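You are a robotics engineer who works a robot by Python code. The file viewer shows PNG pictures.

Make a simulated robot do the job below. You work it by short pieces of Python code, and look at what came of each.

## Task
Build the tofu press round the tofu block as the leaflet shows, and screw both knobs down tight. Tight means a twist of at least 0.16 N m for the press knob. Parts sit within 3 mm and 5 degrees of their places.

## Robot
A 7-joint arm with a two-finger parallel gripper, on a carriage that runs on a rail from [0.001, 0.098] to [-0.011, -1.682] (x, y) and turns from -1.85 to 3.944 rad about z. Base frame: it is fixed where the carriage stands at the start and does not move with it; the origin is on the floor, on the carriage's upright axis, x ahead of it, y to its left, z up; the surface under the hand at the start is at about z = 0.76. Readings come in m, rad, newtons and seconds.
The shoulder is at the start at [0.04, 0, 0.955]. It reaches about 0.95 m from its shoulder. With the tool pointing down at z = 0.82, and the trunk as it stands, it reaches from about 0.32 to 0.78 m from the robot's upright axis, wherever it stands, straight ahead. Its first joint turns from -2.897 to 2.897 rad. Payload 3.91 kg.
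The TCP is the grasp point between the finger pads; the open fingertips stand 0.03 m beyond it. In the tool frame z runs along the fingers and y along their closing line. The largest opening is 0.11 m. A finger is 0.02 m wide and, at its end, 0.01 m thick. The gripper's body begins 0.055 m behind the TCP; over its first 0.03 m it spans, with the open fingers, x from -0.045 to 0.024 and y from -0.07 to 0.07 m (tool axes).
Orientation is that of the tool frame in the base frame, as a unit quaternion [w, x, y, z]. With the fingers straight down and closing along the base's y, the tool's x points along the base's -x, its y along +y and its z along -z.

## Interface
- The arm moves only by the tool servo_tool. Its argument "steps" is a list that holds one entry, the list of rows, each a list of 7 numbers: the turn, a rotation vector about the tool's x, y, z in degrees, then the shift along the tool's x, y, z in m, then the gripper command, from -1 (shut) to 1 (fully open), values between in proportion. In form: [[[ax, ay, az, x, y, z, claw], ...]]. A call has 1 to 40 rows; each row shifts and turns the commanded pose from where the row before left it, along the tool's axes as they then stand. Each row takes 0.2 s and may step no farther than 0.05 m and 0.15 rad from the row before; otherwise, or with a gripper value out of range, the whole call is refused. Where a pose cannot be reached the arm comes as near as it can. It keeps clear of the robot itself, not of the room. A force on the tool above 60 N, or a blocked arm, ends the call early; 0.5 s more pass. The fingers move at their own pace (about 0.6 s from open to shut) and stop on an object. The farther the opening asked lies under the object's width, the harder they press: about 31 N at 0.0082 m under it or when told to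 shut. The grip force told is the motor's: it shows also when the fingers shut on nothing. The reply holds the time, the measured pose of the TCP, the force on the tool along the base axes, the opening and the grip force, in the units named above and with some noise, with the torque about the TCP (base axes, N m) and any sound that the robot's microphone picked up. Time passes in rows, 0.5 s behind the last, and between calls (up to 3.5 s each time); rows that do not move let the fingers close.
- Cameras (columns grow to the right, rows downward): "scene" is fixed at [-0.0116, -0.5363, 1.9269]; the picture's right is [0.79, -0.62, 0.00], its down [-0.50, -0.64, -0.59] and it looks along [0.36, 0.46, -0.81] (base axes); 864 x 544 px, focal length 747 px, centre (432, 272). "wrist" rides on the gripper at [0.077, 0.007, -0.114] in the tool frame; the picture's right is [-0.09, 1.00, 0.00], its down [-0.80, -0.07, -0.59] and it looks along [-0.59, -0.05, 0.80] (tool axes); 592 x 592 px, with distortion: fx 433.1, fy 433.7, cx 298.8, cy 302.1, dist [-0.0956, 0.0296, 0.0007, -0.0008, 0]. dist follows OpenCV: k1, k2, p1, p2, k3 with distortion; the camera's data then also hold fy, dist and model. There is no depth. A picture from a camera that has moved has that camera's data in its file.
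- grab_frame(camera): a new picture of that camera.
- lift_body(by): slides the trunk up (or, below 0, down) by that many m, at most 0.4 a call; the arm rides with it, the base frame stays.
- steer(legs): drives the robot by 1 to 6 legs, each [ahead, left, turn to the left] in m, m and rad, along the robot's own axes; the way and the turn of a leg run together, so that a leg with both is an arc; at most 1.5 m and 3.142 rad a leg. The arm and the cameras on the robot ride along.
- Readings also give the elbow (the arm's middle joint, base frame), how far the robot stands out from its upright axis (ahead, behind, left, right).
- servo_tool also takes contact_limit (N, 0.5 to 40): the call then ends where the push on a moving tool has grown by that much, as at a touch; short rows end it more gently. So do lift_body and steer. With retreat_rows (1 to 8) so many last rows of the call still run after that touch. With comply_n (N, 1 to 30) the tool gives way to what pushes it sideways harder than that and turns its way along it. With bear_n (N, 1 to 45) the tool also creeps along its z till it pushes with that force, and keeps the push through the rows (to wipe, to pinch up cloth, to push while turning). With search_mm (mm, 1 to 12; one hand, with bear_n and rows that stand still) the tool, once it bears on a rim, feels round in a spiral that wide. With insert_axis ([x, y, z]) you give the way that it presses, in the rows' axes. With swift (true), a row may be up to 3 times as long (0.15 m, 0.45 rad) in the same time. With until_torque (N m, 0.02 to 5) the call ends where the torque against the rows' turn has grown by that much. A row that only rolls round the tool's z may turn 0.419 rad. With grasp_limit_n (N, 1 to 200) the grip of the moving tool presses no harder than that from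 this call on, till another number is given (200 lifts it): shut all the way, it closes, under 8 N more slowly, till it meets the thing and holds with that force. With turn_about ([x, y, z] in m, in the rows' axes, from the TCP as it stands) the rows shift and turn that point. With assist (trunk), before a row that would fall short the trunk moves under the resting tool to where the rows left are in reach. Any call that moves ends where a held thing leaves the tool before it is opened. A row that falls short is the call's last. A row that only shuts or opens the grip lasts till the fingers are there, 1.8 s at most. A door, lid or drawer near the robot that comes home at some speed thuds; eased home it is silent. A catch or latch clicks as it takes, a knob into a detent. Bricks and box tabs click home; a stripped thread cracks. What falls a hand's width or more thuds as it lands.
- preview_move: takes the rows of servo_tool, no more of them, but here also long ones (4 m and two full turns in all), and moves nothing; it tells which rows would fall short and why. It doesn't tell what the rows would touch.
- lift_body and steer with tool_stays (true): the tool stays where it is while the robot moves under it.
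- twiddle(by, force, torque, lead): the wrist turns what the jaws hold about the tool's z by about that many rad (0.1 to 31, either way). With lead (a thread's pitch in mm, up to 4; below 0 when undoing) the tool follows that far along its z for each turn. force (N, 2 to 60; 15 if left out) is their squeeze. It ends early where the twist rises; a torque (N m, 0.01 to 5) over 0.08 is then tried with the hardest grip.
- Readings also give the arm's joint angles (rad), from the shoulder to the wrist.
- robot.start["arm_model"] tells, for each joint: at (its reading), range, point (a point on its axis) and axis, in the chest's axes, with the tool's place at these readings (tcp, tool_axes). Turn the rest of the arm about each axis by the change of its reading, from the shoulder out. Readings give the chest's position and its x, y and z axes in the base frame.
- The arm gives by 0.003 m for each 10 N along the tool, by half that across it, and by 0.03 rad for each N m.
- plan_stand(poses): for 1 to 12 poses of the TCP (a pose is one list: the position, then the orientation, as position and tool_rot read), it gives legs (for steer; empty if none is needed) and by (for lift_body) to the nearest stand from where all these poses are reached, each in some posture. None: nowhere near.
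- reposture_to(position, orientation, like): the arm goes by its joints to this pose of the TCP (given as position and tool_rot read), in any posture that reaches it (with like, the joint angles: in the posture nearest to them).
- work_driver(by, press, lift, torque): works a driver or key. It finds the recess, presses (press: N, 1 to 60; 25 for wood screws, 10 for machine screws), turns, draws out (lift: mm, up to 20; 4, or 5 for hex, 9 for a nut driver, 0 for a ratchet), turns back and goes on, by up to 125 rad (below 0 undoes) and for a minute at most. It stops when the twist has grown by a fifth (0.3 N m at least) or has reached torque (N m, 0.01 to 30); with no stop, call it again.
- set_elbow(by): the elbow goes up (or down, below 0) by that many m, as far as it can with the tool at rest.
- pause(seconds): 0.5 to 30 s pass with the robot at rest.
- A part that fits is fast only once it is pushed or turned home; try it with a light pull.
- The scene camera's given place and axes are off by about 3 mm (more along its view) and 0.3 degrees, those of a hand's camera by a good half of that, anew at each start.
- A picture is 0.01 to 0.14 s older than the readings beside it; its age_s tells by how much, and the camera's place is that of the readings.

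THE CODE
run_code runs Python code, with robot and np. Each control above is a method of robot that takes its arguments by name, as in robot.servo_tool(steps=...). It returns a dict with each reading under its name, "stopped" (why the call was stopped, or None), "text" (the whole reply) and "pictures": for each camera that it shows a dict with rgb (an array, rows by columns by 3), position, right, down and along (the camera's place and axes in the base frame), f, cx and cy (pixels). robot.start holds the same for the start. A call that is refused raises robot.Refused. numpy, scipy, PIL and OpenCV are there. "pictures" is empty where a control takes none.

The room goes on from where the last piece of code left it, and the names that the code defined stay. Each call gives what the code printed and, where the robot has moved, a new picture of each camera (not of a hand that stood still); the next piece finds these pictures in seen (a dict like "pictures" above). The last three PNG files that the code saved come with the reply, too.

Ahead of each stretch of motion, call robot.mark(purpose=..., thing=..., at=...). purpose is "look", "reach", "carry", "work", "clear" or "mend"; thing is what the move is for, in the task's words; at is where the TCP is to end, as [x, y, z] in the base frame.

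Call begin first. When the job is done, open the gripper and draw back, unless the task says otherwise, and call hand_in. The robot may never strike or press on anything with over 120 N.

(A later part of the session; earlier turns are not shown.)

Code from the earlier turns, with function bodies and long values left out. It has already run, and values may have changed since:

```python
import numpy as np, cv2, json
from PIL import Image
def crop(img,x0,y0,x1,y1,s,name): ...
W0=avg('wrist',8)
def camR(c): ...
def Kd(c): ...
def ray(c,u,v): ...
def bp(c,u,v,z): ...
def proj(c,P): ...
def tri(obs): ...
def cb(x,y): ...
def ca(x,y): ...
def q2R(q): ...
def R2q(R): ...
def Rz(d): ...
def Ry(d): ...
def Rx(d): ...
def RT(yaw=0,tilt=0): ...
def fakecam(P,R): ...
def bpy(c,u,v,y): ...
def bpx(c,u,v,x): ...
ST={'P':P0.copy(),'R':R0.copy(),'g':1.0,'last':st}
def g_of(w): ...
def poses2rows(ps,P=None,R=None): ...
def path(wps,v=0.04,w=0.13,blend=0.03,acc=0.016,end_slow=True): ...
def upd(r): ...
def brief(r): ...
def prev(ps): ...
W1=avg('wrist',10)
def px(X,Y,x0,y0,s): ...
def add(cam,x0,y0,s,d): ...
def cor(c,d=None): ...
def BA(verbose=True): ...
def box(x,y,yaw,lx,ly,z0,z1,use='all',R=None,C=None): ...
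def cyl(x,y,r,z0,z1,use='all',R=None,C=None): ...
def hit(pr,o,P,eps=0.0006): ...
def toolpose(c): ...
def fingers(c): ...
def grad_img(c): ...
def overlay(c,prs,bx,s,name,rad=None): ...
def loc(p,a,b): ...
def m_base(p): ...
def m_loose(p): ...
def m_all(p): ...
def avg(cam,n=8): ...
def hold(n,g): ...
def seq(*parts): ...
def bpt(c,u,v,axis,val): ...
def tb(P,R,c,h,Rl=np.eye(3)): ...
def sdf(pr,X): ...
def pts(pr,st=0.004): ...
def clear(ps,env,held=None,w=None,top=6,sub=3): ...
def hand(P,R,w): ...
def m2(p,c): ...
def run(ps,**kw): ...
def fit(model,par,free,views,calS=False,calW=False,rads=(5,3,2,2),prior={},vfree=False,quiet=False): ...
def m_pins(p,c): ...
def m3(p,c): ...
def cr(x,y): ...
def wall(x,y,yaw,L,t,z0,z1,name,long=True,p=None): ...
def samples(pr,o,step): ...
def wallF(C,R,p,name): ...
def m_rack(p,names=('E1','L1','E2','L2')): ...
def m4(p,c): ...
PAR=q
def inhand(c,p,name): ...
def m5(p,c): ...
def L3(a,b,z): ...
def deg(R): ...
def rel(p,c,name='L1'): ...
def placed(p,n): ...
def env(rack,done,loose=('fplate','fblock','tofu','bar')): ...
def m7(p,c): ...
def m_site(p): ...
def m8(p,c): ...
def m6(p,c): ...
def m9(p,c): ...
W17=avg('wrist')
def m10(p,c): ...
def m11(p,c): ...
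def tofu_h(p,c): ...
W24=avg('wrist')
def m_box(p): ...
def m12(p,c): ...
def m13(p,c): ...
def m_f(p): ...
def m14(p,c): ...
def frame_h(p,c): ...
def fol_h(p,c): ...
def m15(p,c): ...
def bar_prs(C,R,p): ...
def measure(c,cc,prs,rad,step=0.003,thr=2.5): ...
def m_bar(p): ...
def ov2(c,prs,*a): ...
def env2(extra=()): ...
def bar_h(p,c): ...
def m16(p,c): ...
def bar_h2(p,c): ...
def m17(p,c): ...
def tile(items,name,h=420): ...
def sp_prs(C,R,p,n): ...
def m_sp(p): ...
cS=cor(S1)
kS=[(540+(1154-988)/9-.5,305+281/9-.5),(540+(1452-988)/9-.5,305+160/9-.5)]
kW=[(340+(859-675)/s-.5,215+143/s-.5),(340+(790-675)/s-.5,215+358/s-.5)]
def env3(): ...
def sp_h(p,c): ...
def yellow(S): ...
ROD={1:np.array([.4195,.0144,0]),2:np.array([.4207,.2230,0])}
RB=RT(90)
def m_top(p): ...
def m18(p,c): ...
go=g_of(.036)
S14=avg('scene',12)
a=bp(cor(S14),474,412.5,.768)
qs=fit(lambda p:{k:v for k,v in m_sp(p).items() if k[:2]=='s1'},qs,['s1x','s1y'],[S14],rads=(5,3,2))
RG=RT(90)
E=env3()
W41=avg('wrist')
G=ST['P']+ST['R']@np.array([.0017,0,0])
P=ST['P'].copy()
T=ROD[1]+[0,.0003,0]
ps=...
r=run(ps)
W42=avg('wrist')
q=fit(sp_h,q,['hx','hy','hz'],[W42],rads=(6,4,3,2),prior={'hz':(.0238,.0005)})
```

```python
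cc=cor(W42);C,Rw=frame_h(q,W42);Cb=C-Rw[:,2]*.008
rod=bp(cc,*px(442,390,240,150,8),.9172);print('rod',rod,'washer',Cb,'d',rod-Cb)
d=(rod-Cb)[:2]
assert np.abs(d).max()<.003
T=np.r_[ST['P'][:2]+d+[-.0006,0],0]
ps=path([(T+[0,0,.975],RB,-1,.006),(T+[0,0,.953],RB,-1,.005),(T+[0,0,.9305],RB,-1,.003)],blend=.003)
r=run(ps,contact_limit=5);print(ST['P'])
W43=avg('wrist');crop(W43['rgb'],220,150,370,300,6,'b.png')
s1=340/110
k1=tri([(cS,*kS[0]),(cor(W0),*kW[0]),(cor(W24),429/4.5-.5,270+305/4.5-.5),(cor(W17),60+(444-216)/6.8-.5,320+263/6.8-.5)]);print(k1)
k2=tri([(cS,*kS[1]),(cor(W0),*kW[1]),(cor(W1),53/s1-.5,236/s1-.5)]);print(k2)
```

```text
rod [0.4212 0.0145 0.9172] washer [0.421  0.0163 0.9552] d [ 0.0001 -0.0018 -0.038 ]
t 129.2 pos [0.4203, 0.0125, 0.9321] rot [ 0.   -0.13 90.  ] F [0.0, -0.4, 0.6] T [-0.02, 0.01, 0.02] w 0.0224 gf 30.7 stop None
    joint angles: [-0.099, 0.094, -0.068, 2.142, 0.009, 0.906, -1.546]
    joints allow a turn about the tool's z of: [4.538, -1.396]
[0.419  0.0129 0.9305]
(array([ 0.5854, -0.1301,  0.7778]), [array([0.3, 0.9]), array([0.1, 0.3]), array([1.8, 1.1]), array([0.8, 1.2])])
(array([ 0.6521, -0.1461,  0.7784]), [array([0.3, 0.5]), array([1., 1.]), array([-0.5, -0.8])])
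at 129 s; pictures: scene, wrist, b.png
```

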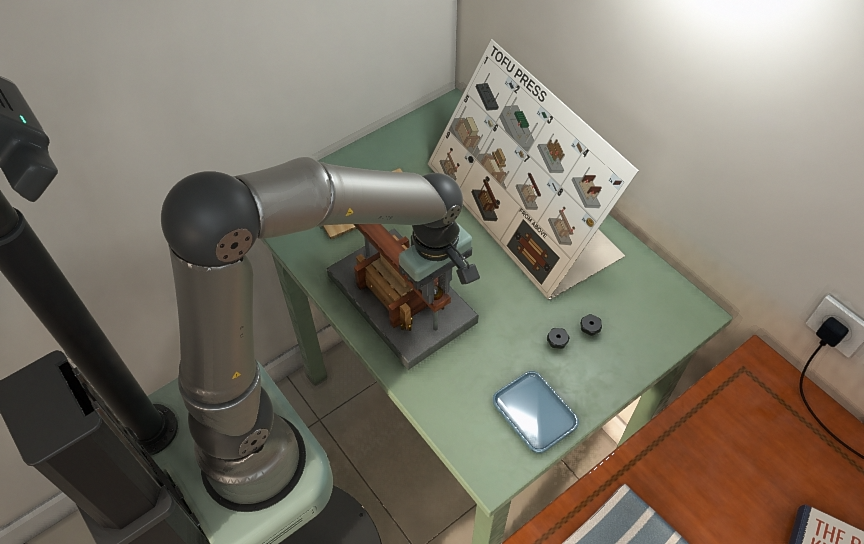

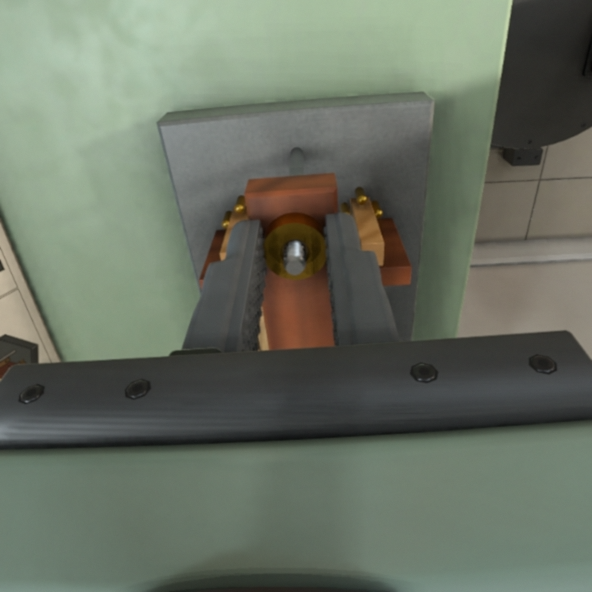

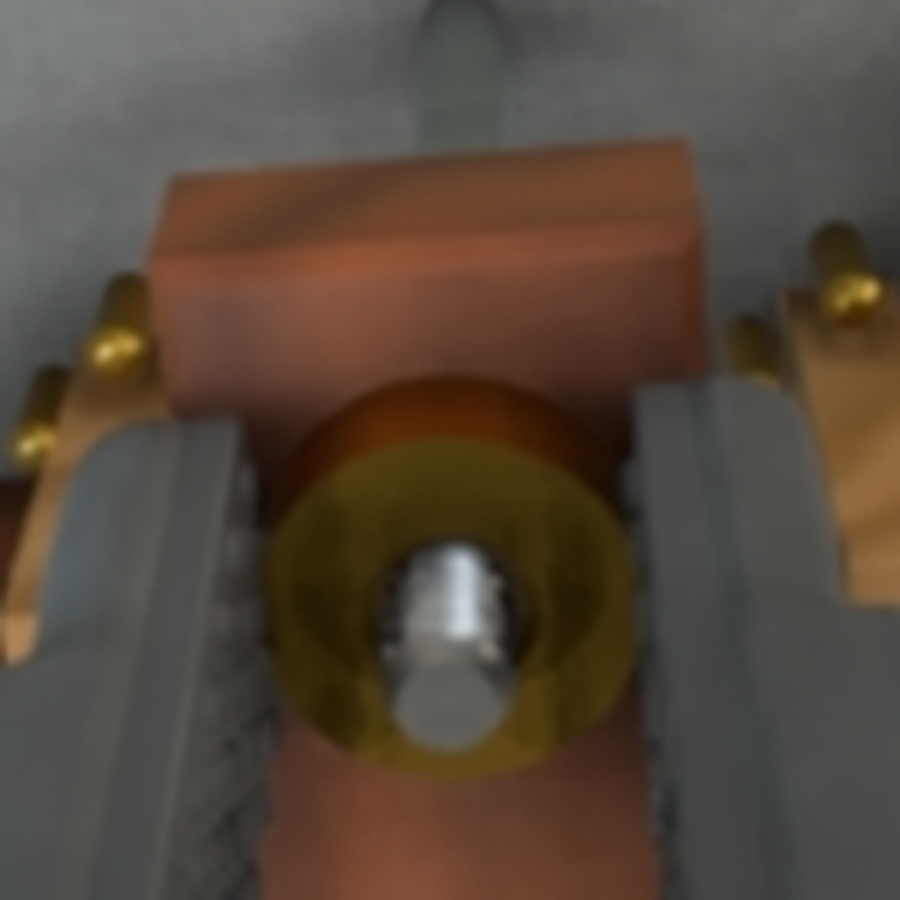

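```python
P=ST['P'].copy();go=g_of(.036)
robot.mark(purpose='clear',thing='second washer',at=P.tolist())
r=run([(P,RB,go)])
G=np.array([.5848,-.1301,.7945]);RG=RT(82)
ps=path([(P+[0,0,.04],None,go,.03),((.50,-.06,.955),RT(86),g_of(.05)),(G+[-.006,.005,.075],RG,g_of(.054)),(G+[0,0,.024],RG,g_of(.054),.025)],blend=.03)
clear(ps,env3(),top=6)
robot.mark(purpose='reach',thing='first knob',at=G.tolist())
r=run(ps)
W44=avg('wrist');print(toolpose(W44)[0],deg(toolpose(W44)[1]))
crop(W44['rgb'],60,120,400,340,4.5,'a.png')
# top view of the knobs, in tool axes
def ortho(c,zt,x0,x1,y0,y1,s=10000):
    P,R=toolpose(c);xs=np.arange(x1,x0,-1/s);ys=np.arange(y0,y1,1/s);X,Y=np.meshgrid(xs,ys,indexing='ij')
    uv=proj(cor(c),P+np.c_[X.ravel(),Y.ravel(),np.full(X.size,zt)]@R.T).astype(np.float32).reshape(*X.shape,2)
    im=cv2.remap(c['rgb'],uv[...,0],uv[...,1],cv2.INTER_CUBIC)
    for k in np.arange(-10,11)*.01:
        i=int(round((x1-k)*s));j=int(round((k-y0)*s))
        if 0<=i<im.shape[0]: im[i,::4 if k else 2]=(255,0,255)
        if 0<=j<im.shape[1]: im[::4 if k else 2,j]=(255,0,255)
    return im
Image.fromarray(ortho(W44,.0415,-.035,.035,-.10,.035)).save('b.png')
```

```text
t 129.8 pos [0.4202, 0.0125, 0.9321] rot [ 0.   -0.13 90.  ] F [0.5, 0.3, -0.5] T [0.0, 0.04, 0.01] w 0.0357 gf 0.1 stop None
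    mean force: [0.02, -0.33, 0.35]
    joint angles: [-0.098, 0.094, -0.068, 2.142, 0.01, 0.906, -1.546]
    joints allow a turn about the tool's z of: [4.538, -1.396]
n 12 clear: [(('tip-1', 'bar'), np.float64(3.1), 0), (('tip1', 'bar'), np.float64(3.2), 0), (('tip-1', 'rod-1'), np.float64(14.5), 0), (('tip1', 'rod-1'), np.float64(14.6), 1), (('fin-1', 'rod-1'), np.float64(20.0), 0), (('fin1', 'rod-1'), np.float64(20.4), 0)]
t 132.6 pos [0.588, -0.13, 0.8207] rot [-0.25  0.12 81.97] F [0.5, 0.0, 0.5] T [-0.02, 0.02, 0.0] w 0.054 gf 0.1 stop None
    joint angles: [0.105, 0.668, -0.18, 1.62, 0.14, 0.864, -1.765]
    joints allow a turn about the tool's z of: [5.411, -2.094]
[ 0.5865 -0.13    0.8216] [-0.28  0.27 81.95]
at 133 s; pictures: scene, wrist, a.png, b.png
```

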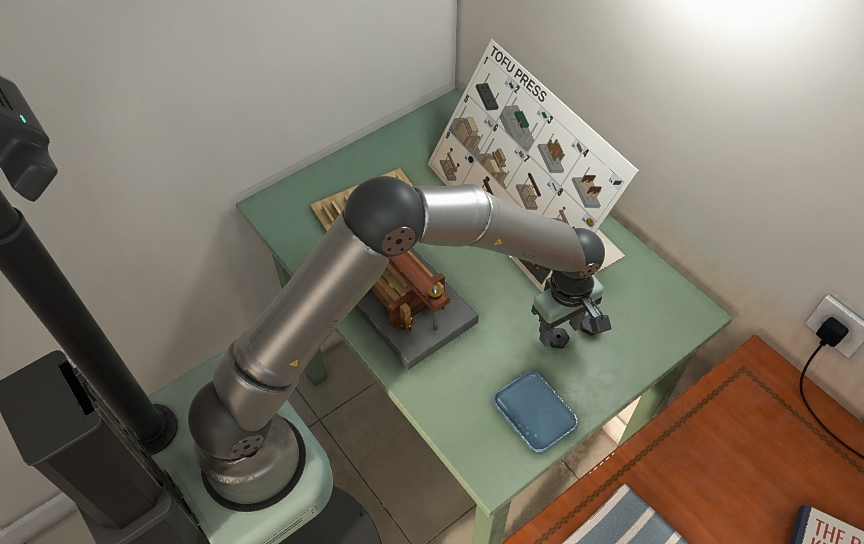

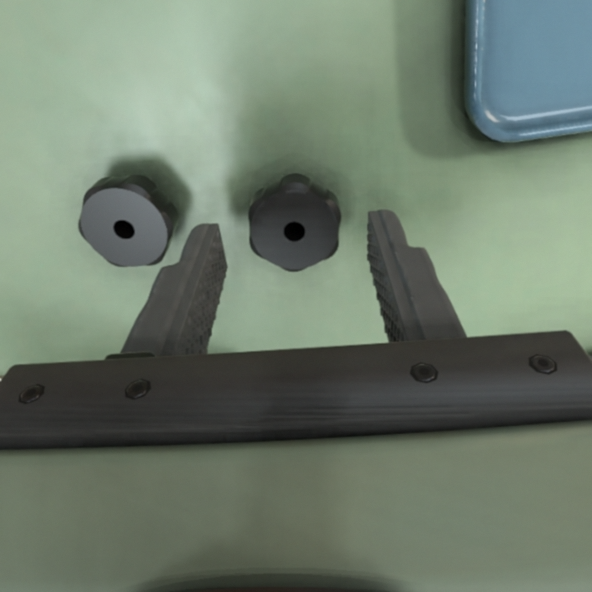

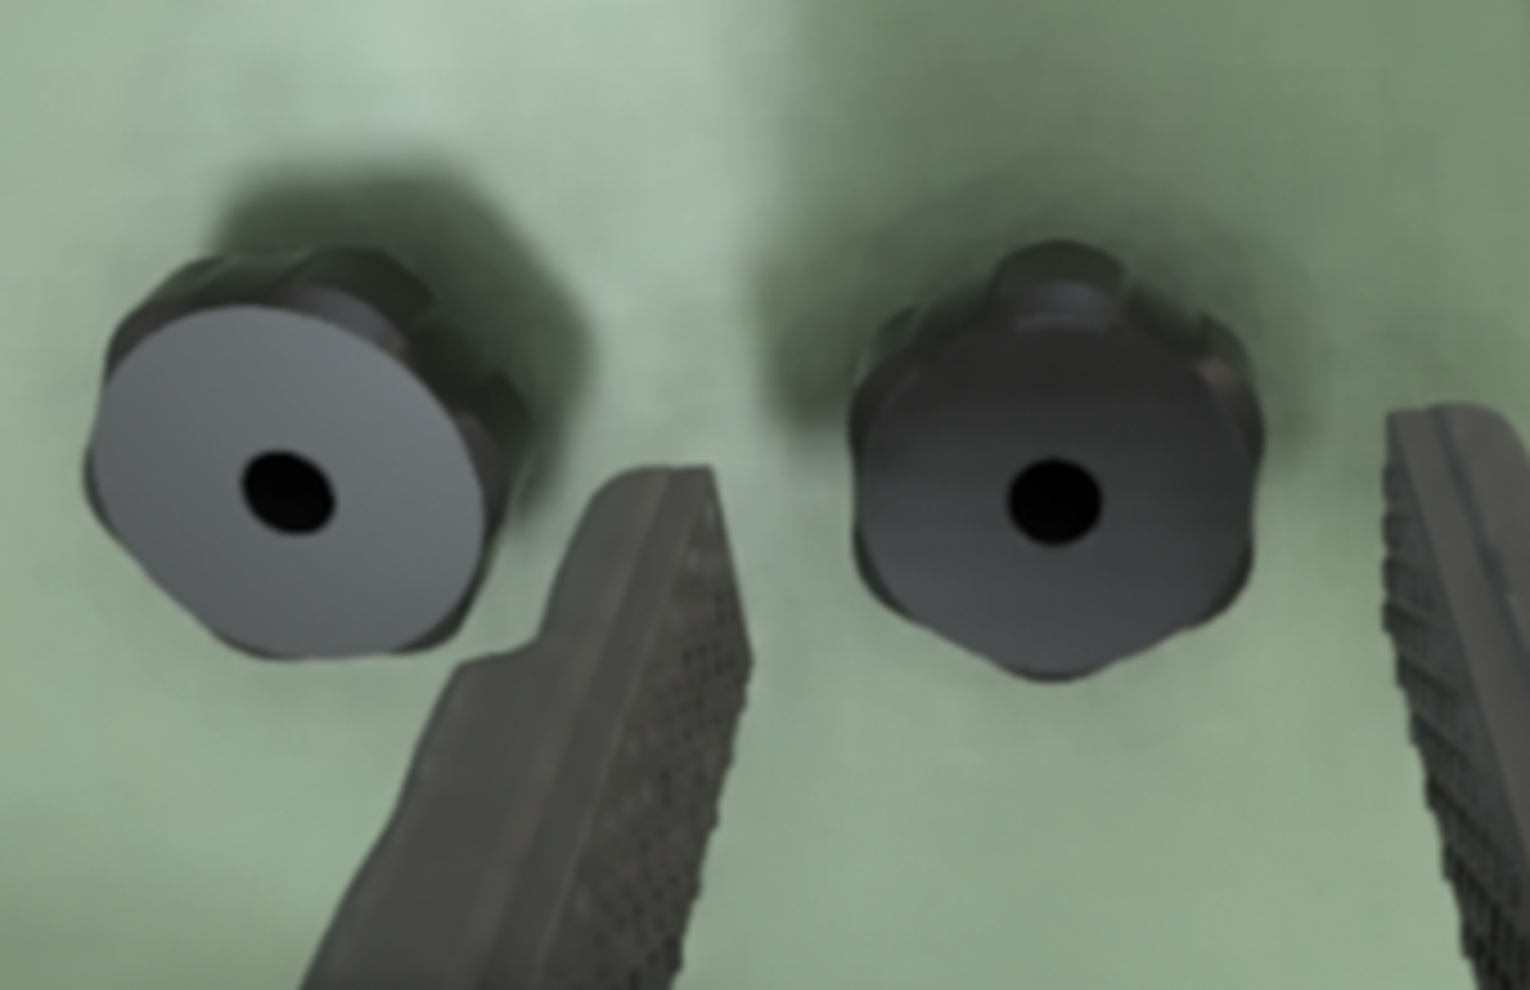

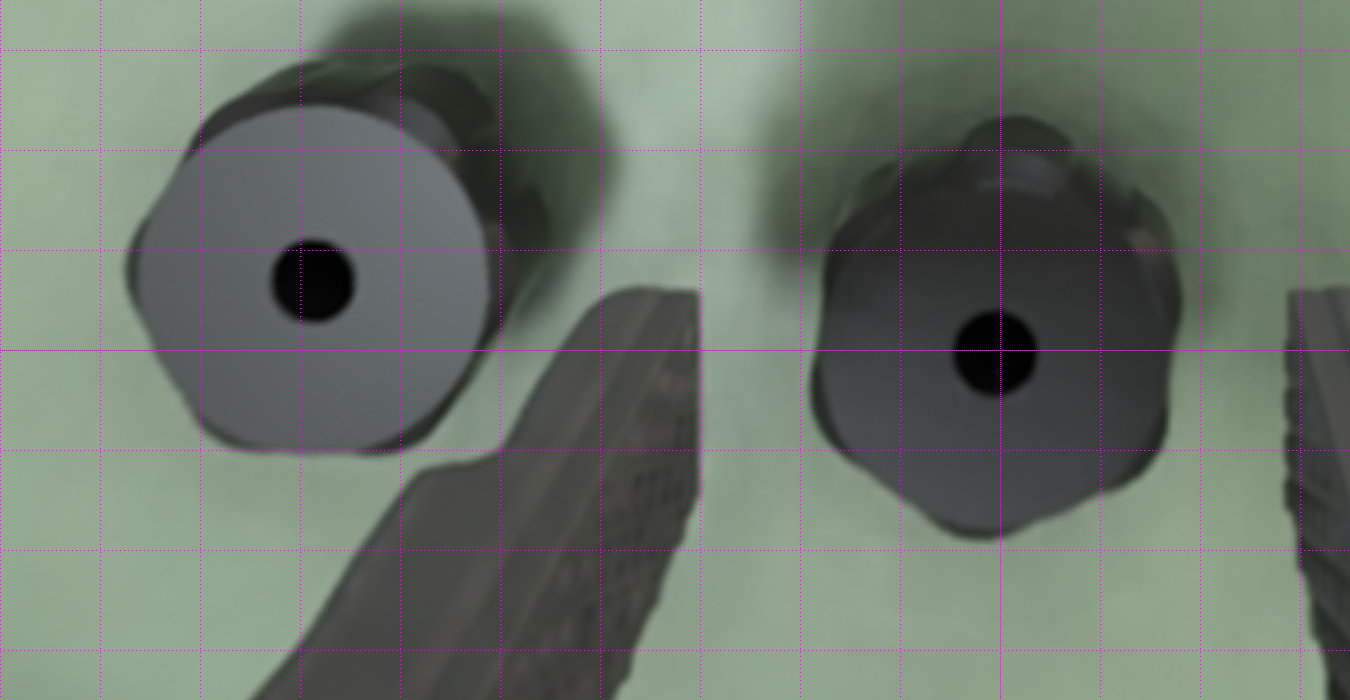

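```python
K2=ST['P']+ST['R']@np.array([.0069,-.0686,0]);print(K2)
G=ST['P']+ST['R']@np.array([-.0003,-.0005,0]);G[2]=.7945;RG=RT(77.5)
ps=seq(lambda:path([(G+[0,0,.012],RG,g_of(.05)),(G,RG,g_of(.047))],v=.015,blend=.004),lambda:hold(1,g_of(.047)),lambda:hold(1,-1))
r=run(ps)
assert .032<r['gripper_width']<.041
zg1=r['position'][2]
W45=avg('wrist');print(toolpose(W45)[0],deg(toolpose(W45)[1]))
def knob_h(p,c):
    C,Rw=frame_h(p,c);return {'kh':dict(t='c',C=C,R=Rw,h=np.array([p['khr'],p['khr'],5e-5]),use='top',ghost=1,noocc=1)}
q.update(hx=0,hy=0,hz=.0175,khr=.0042)
q=fit(knob_h,q,['hx','hy','khr'],[W45],rads=(6,4,2))
Image.fromarray(ortho(W45,.0175,-.035,.035,-.10,.035)).save('b.png')
```

```text
[ 0.6518 -0.1465  0.8185]
t 134.3 pos [0.5875, -0.129, 0.7959] rot [-0.25  0.12 77.34] F [-0.4, 0.1, -0.3] T [0.0, 0.01, -0.01] w 0.0369 gf 30.9 stop None
    mean force: [-0.26, -0.17, 0.19]
    joint angles: [0.098, 0.709, -0.187, 1.627, 0.159, 0.819, -1.698]
    joints allow a turn about the tool's z of: [5.411, -2.094]
[ 0.5859 -0.1299  0.7978] [-0.24  0.32 77.29]
fit {0: (25, 0.05)}
hx=0.0009(0.0001), hy=-0.0001(0.0001), khr=0.0041(0.0001)
at 134 s; pictures: scene, wrist, b.png
```

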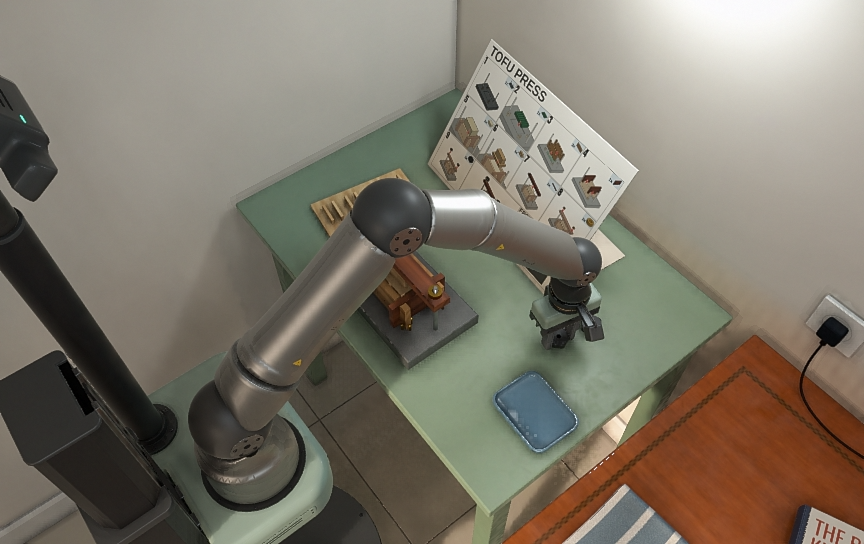

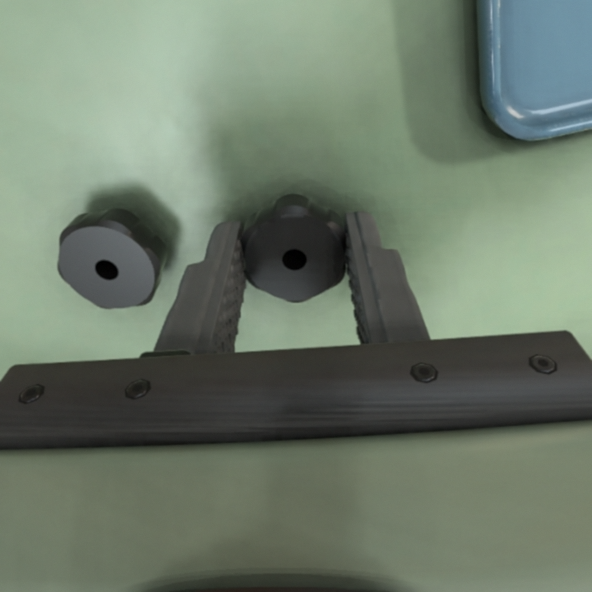

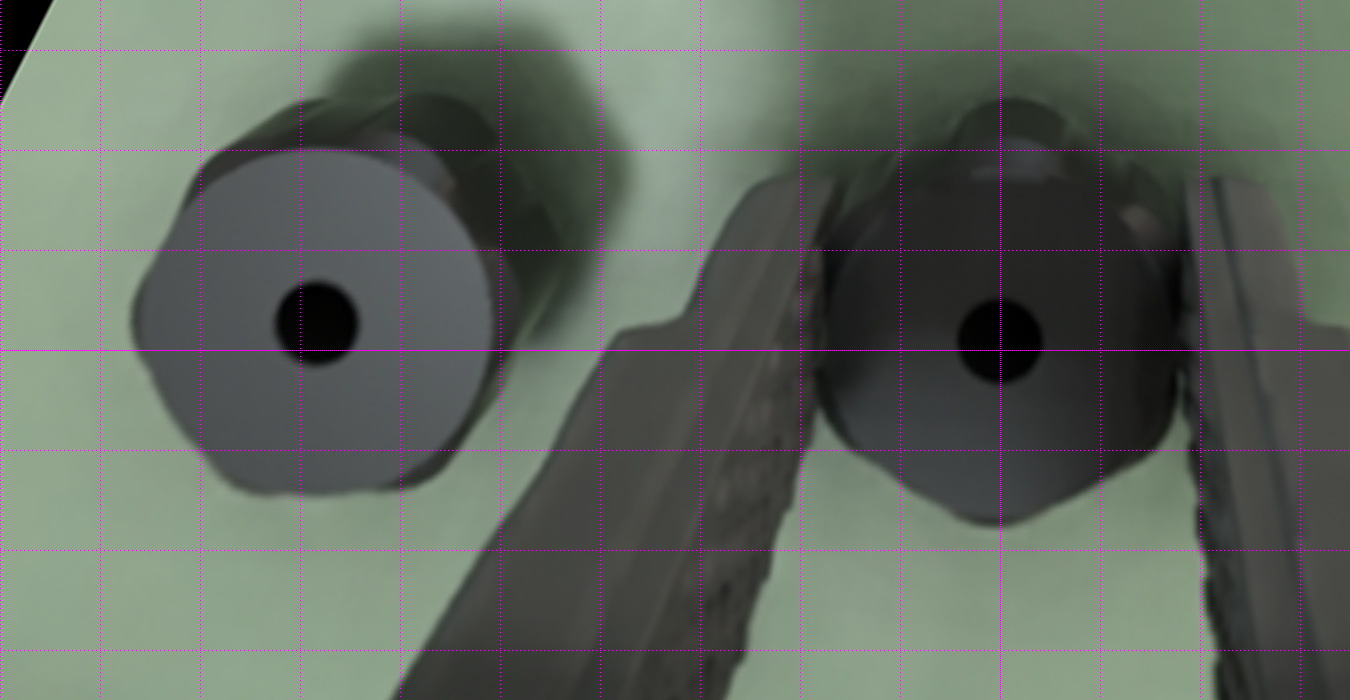

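```python
import inspect
print(ST)
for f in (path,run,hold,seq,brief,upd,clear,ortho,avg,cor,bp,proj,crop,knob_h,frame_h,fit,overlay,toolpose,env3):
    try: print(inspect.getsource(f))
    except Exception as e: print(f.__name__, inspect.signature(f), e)
print(q, ROD, K2)
W=avg('wrist',3); S=avg('scene',3)
from PIL import Image
Image.fromarray(np.clip(W['rgb'],0,255).astype(np.uint8)).save('w.png')
Image.fromarray(np.clip(S['rgb'],0,255).astype(np.uint8)).save('s.png')
```

```text
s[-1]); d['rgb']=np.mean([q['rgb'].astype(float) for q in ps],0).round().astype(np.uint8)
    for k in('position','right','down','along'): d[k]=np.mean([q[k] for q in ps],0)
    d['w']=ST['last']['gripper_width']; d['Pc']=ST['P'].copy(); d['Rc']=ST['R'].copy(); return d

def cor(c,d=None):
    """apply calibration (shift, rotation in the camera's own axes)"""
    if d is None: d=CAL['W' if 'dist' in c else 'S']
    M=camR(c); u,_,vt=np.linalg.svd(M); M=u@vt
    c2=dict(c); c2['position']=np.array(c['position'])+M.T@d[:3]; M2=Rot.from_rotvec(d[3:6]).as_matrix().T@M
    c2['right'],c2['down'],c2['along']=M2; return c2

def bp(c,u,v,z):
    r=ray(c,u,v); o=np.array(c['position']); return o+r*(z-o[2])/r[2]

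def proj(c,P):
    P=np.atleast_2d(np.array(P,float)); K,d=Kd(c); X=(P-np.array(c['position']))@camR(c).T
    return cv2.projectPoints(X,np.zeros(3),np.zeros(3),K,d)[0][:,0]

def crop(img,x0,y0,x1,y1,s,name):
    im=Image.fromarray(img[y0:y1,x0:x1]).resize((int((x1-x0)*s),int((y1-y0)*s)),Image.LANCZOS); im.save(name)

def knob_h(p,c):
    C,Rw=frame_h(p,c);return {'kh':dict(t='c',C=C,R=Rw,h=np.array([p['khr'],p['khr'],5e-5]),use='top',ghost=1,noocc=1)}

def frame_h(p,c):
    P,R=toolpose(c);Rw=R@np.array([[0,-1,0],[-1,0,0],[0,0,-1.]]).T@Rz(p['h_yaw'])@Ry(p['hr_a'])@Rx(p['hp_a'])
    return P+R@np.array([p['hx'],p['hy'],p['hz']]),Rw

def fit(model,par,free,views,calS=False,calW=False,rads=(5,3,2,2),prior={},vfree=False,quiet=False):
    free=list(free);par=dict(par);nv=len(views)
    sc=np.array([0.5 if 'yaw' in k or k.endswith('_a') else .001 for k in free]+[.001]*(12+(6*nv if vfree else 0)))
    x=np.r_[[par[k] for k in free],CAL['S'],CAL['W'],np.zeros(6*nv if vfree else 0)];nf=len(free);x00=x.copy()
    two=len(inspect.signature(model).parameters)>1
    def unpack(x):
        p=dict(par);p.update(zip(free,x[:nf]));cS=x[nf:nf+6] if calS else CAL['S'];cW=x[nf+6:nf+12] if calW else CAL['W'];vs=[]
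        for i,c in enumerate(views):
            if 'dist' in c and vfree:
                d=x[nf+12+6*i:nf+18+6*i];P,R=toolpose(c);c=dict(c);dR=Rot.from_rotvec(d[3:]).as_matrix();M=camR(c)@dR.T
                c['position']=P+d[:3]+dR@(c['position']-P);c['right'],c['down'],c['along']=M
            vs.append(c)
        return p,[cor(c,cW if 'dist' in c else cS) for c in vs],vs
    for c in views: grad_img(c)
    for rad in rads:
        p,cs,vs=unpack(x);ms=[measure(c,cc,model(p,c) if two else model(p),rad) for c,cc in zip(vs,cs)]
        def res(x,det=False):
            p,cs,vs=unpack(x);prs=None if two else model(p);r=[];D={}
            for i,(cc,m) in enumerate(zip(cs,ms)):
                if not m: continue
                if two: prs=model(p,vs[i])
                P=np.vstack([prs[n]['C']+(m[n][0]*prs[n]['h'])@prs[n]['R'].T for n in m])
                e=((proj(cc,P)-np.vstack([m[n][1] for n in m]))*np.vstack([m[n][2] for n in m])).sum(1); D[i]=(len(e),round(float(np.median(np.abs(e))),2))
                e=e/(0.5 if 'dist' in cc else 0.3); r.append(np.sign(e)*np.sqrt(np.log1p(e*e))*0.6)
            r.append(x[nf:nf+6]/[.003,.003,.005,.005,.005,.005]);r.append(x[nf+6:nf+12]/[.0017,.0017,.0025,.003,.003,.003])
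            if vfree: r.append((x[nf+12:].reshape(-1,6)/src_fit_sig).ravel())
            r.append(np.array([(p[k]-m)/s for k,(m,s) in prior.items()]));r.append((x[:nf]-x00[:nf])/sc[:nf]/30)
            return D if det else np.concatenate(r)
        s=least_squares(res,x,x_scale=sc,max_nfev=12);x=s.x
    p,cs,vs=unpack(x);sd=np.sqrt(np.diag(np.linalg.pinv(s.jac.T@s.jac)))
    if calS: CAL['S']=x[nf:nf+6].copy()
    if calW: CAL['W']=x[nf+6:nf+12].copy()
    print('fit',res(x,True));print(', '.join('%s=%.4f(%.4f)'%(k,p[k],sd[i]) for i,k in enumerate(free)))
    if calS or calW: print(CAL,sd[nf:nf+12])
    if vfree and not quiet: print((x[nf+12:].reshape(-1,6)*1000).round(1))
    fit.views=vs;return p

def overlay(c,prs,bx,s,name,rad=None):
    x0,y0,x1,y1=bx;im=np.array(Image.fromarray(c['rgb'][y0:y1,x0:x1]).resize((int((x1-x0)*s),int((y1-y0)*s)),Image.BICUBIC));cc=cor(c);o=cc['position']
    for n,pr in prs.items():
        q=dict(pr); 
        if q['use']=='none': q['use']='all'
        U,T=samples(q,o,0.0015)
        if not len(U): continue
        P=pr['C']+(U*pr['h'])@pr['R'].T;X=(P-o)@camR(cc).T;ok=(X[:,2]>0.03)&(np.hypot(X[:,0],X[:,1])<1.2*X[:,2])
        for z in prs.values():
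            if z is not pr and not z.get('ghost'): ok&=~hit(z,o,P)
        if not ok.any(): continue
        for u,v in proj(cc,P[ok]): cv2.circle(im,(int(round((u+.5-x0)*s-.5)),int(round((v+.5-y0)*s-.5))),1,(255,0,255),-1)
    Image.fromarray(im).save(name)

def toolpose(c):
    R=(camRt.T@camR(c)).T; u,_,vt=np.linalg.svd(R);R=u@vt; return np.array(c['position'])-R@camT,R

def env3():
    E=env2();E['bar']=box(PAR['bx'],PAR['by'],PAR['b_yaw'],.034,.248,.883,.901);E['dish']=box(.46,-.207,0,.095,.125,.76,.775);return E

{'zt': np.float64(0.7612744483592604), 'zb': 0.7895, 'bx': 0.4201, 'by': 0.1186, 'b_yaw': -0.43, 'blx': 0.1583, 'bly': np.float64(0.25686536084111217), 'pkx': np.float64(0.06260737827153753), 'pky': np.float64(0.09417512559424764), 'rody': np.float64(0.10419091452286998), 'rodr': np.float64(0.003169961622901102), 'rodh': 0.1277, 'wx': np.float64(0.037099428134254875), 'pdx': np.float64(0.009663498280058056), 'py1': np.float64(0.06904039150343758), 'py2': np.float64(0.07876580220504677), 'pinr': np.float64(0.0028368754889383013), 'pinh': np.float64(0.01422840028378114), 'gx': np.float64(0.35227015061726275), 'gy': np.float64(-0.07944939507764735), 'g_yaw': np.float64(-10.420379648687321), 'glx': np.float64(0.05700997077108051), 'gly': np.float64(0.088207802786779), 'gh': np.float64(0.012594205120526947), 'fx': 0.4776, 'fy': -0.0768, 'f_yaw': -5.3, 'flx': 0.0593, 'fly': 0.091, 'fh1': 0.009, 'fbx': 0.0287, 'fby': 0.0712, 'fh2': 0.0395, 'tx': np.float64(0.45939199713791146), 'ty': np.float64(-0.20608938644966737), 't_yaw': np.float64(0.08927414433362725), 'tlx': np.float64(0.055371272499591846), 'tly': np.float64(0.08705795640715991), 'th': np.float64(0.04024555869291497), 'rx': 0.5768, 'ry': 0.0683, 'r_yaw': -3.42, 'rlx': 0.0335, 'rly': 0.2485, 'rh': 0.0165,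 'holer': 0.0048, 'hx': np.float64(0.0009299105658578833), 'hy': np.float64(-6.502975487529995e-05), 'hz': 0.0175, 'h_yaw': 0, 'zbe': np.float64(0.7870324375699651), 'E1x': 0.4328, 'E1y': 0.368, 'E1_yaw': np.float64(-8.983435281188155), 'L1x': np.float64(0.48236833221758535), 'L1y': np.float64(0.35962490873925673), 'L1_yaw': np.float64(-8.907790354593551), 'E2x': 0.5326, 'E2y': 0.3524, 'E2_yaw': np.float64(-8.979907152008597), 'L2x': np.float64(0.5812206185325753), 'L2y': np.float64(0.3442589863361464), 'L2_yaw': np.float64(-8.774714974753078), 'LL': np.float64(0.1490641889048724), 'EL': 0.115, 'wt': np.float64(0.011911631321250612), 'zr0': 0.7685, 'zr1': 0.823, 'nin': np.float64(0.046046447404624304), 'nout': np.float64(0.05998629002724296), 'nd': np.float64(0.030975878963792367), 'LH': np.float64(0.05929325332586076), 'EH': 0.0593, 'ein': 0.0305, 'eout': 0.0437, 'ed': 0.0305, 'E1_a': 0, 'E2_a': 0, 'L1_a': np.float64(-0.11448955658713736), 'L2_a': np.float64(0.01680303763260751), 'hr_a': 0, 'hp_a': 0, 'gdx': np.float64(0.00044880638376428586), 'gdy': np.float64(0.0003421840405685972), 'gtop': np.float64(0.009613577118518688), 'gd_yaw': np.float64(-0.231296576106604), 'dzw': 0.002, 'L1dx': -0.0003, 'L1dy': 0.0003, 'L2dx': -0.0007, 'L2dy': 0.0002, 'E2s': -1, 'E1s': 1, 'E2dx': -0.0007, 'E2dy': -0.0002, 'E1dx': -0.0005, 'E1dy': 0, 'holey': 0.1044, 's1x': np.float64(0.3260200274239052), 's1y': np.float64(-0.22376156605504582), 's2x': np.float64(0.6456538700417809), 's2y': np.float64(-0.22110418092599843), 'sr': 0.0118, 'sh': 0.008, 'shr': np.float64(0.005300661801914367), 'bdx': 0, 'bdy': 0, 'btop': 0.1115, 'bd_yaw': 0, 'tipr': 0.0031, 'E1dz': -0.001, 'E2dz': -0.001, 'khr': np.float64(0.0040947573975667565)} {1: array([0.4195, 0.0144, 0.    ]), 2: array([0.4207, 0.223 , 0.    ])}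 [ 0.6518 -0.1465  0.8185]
at 134 s; pictures: w.png, s.png
```

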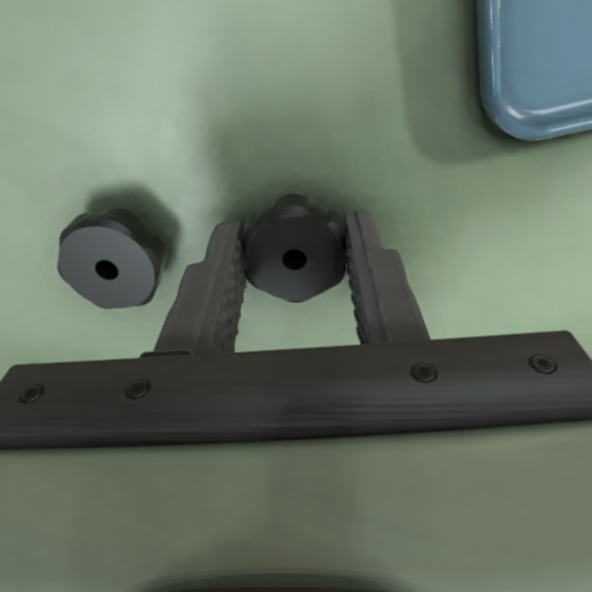

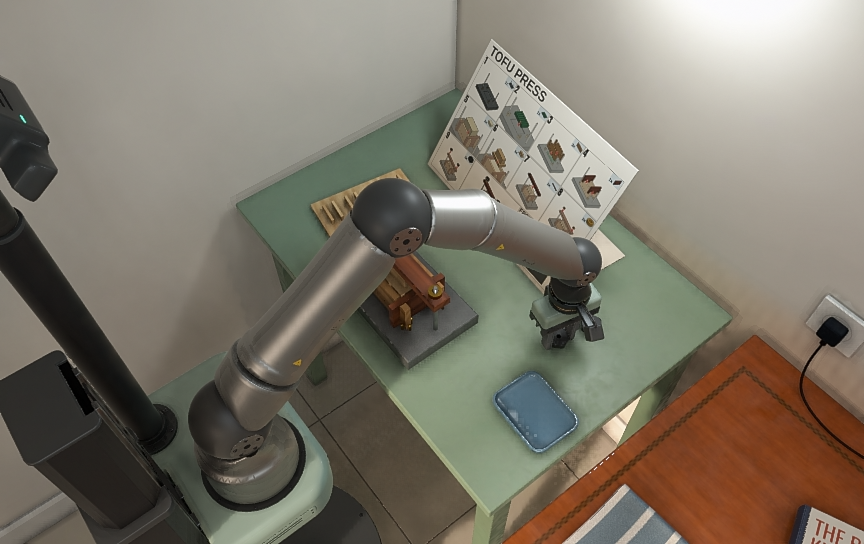

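```python
H=np.array([0.4205,0.2243,1.012])
ps=path([(ST['P']+[0,0,0.07],None,-1,0.035),((0.535,0.0,0.985),RT(83),-1),((0.445,0.19,1.02),RT(90),-1),(H,RT(90),-1,0.03)],v=0.045,blend=0.07)
clear(ps,env3(),held=((0,0,0.027),(0.02,0.02,0.0095)),w=0.037)
prev(ps)
print(np.array([p[0] for p in ps]).round(3))
```

```text
n 15 clear: []
15 every row is in reach
[[ 0.585 -0.13   0.805]
 [ 0.585 -0.13   0.83 ]
 [ 0.583 -0.125  0.861]
 [ 0.575 -0.103  0.889]
 [ 0.564 -0.074  0.917]
 [ 0.552 -0.044  0.944]
 [ 0.539 -0.012  0.968]
 [ 0.524  0.022  0.985]
 [ 0.508  0.058  0.996]
 [ 0.49   0.096  1.003]
 [ 0.472  0.133  1.01 ]
 [ 0.454  0.17   1.016]
 [ 0.44   0.197  1.018]
 [ 0.426  0.216  1.014]
 [ 0.42   0.224  1.012]]
at 134 s; pictures: scene, wrist
```

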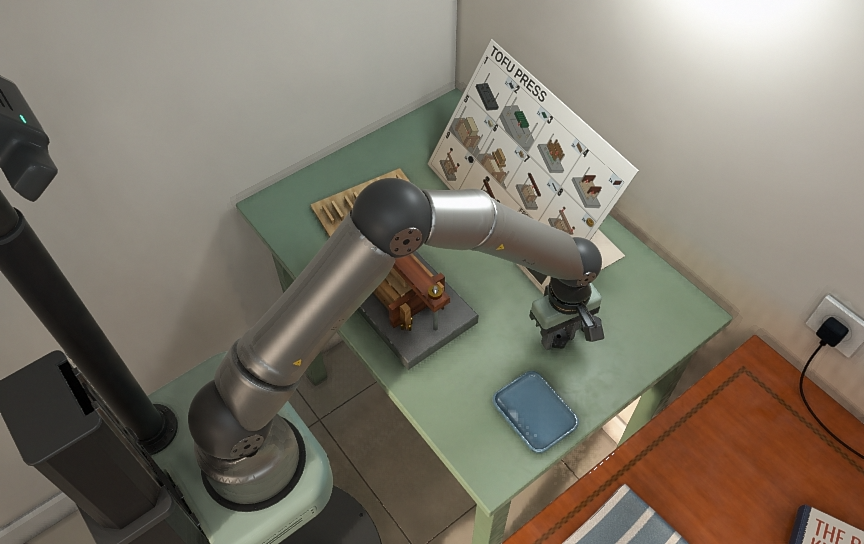

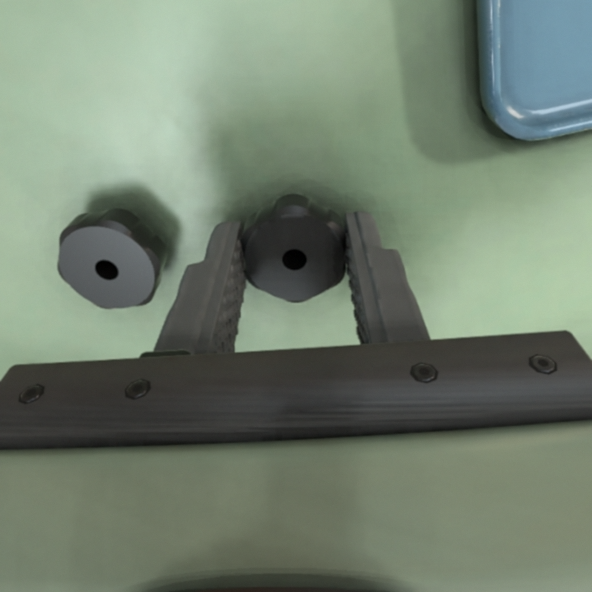

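```python
robot.mark(purpose='carry',thing='first knob',at=[0.4207,0.224,0.953])
r=run(ps)
W=avg('wrist',5); S=avg('scene',3)
crop(W['rgb'],200,130,400,330,4,'w.png')
print(toolpose(W)[0],deg(toolpose(W)[1]))
print(proj(cor(W),[[0.4207,0.223,0.9172]]))
```

```text
t 137.8 pos [0.4212, 0.2254, 1.0119] rot [ 0.    0.   90.08] F [-0.2, -0.3, -1.0] T [0.0, 0.01, 0.01] w 0.0369 gf 30.5 stop None
    joint angles: [-0.48, 0.157, 0.058, 1.819, -0.007, 1.166, -1.031]
    joints allow a turn about the tool's z of: [4.014, -1.92]
[0.4204 0.2248 1.0124] [ 0.15  0.09 90.12]
[[295.0383 178.1986]]
at 138 s; pictures: scene, wrist, w.png
```

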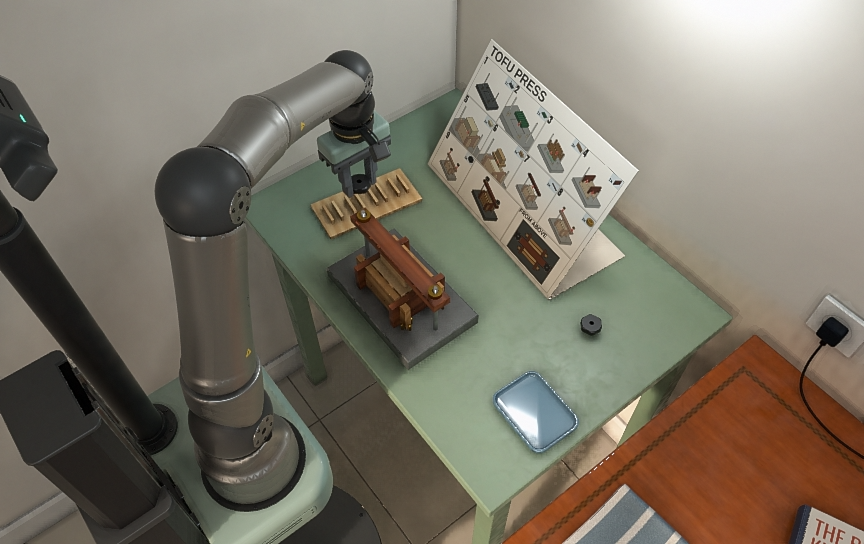

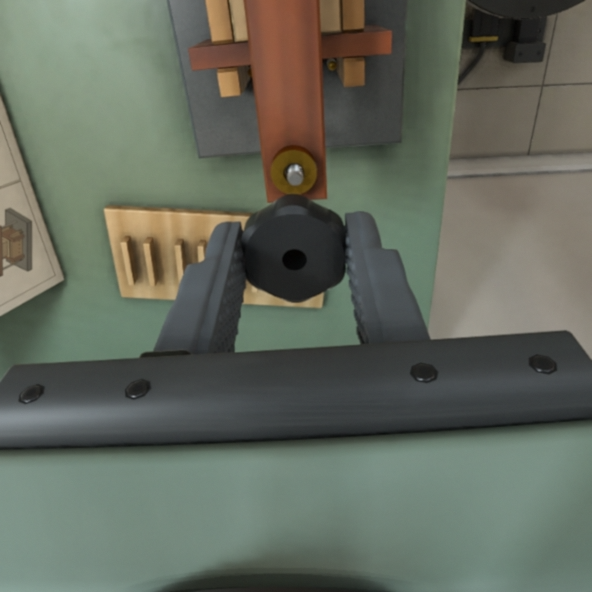

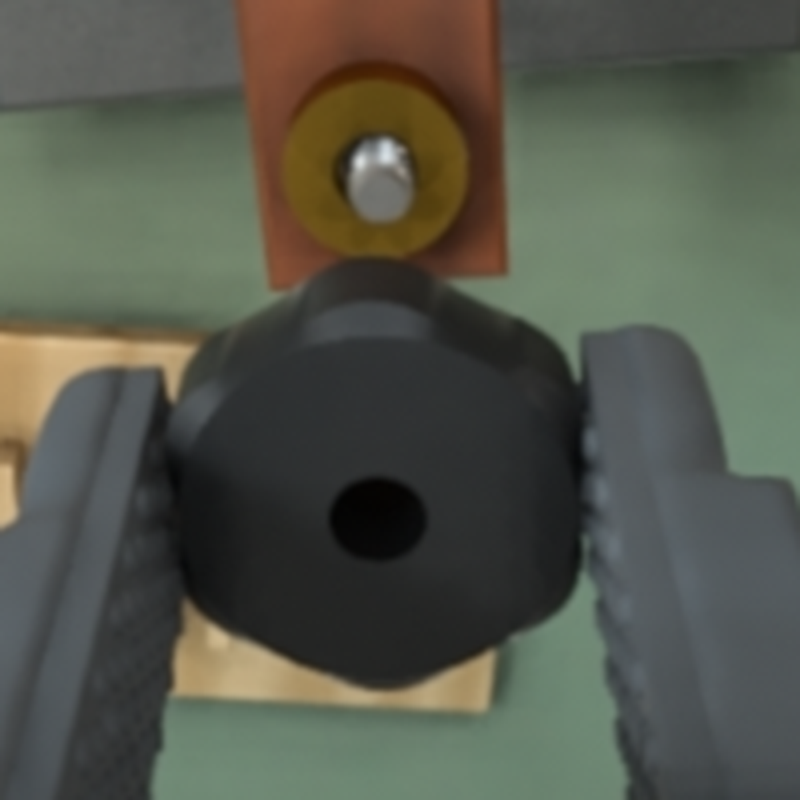

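```python
c=cor(W);P,R=toolpose(W)
for z in(0.916,0.9172,0.9185):
    T=bp(c,*px(381,195,200,130,4),z); print(z,T,(R.T@(T-P)).round(4))
# knob hole in tool axes
for hz in(0.016,0.0175,0.019):
    r_=ray(c,*px(378.5,519,200,130,4));o=np.array(c['position']);rt=R.T@r_;ot=R.T@(o-P);print(hz,(ot+rt*(hz-ot[2])/rt[2]).round(4))
im=np.clip((W['rgb']/255.)**0.55*255*1.3,0,255).astype(np.uint8)
crop(im,230,185,360,315,7,'w.png')
# contours of the knob's top for various heights
q2=fit(knob_h,q,['hx','hy','khr'],[W],rads=(2,2))
```

```text
0.916 [0.4209 0.2235 0.916 ] [ 0.0014 -0.0007  0.0964]
0.9172 [0.4208 0.223  0.9172] [ 0.0018 -0.0007  0.0952]
0.9185 [0.4208 0.2225 0.9185] [ 0.0023 -0.0006  0.0939]
0.016 [0.0018 0.0001 0.016 ]
0.0175 [ 0.0009 -0.      0.0175]
0.019 [ 0.0001 -0.0001  0.019 ]
fit {0: (25, 0.04)}
hx=0.0008(0.0001), hy=-0.0001(0.0001), khr=0.0041(0.0001)
at 138 s; pictures: w.png
```

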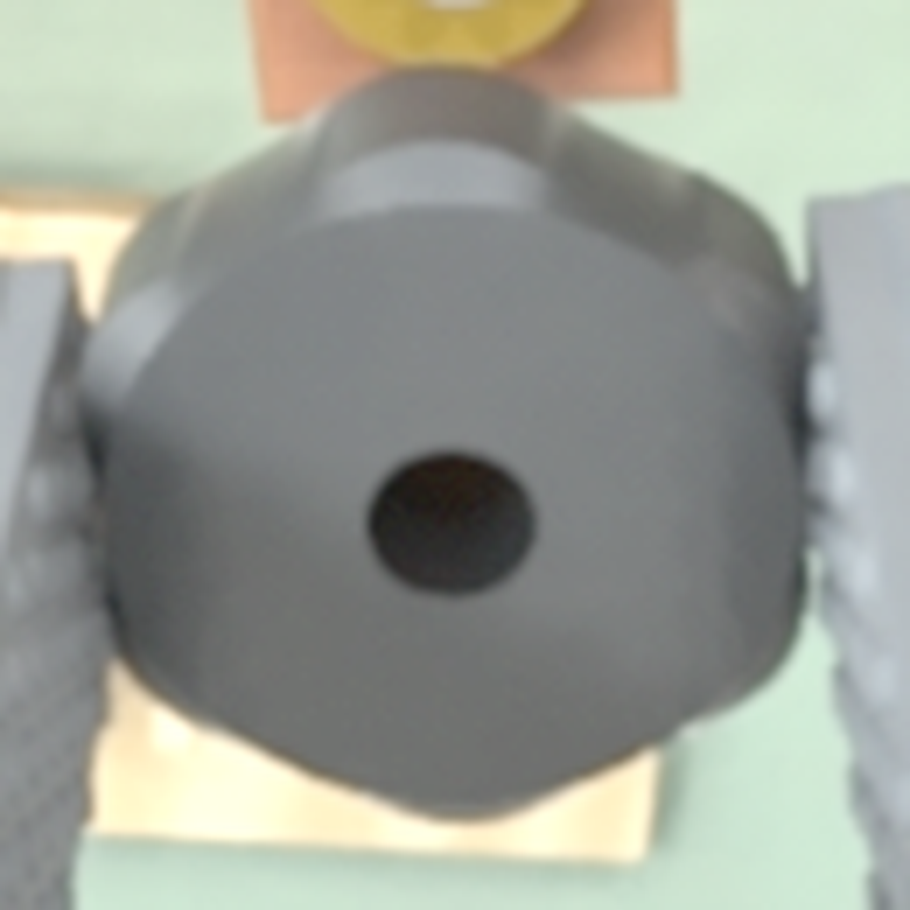

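```python
T=np.array([0.4205,0.2235,0.958])
r=run(path([(T,RT(90),-1,0.025)]))
W=avg('wrist',5);print(toolpose(W)[0],deg(toolpose(W)[1]))
crop(W['rgb'],180,120,420,340,4,'w.png')
S=avg('scene',4);crop(S['rgb'],325,170,405,250,10,'s.png')
```

```text
t 138.9 pos [0.4207, 0.2245, 0.959] rot [ 0.    0.   90.08] F [-0.2, -0.1, 0.5] T [-0.01, 0.02, -0.02] w 0.0369 gf 31.1 stop None
    joint angles: [-0.476, 0.208, 0.061, 1.913, -0.012, 1.023, -1.028]
    joints allow a turn about the tool's z of: [4.189, -2.094]
[0.4203 0.2239 0.9597] [ 0.24  0.11 90.12]
at 139 s; pictures: scene, wrist, w.png, s.png
```

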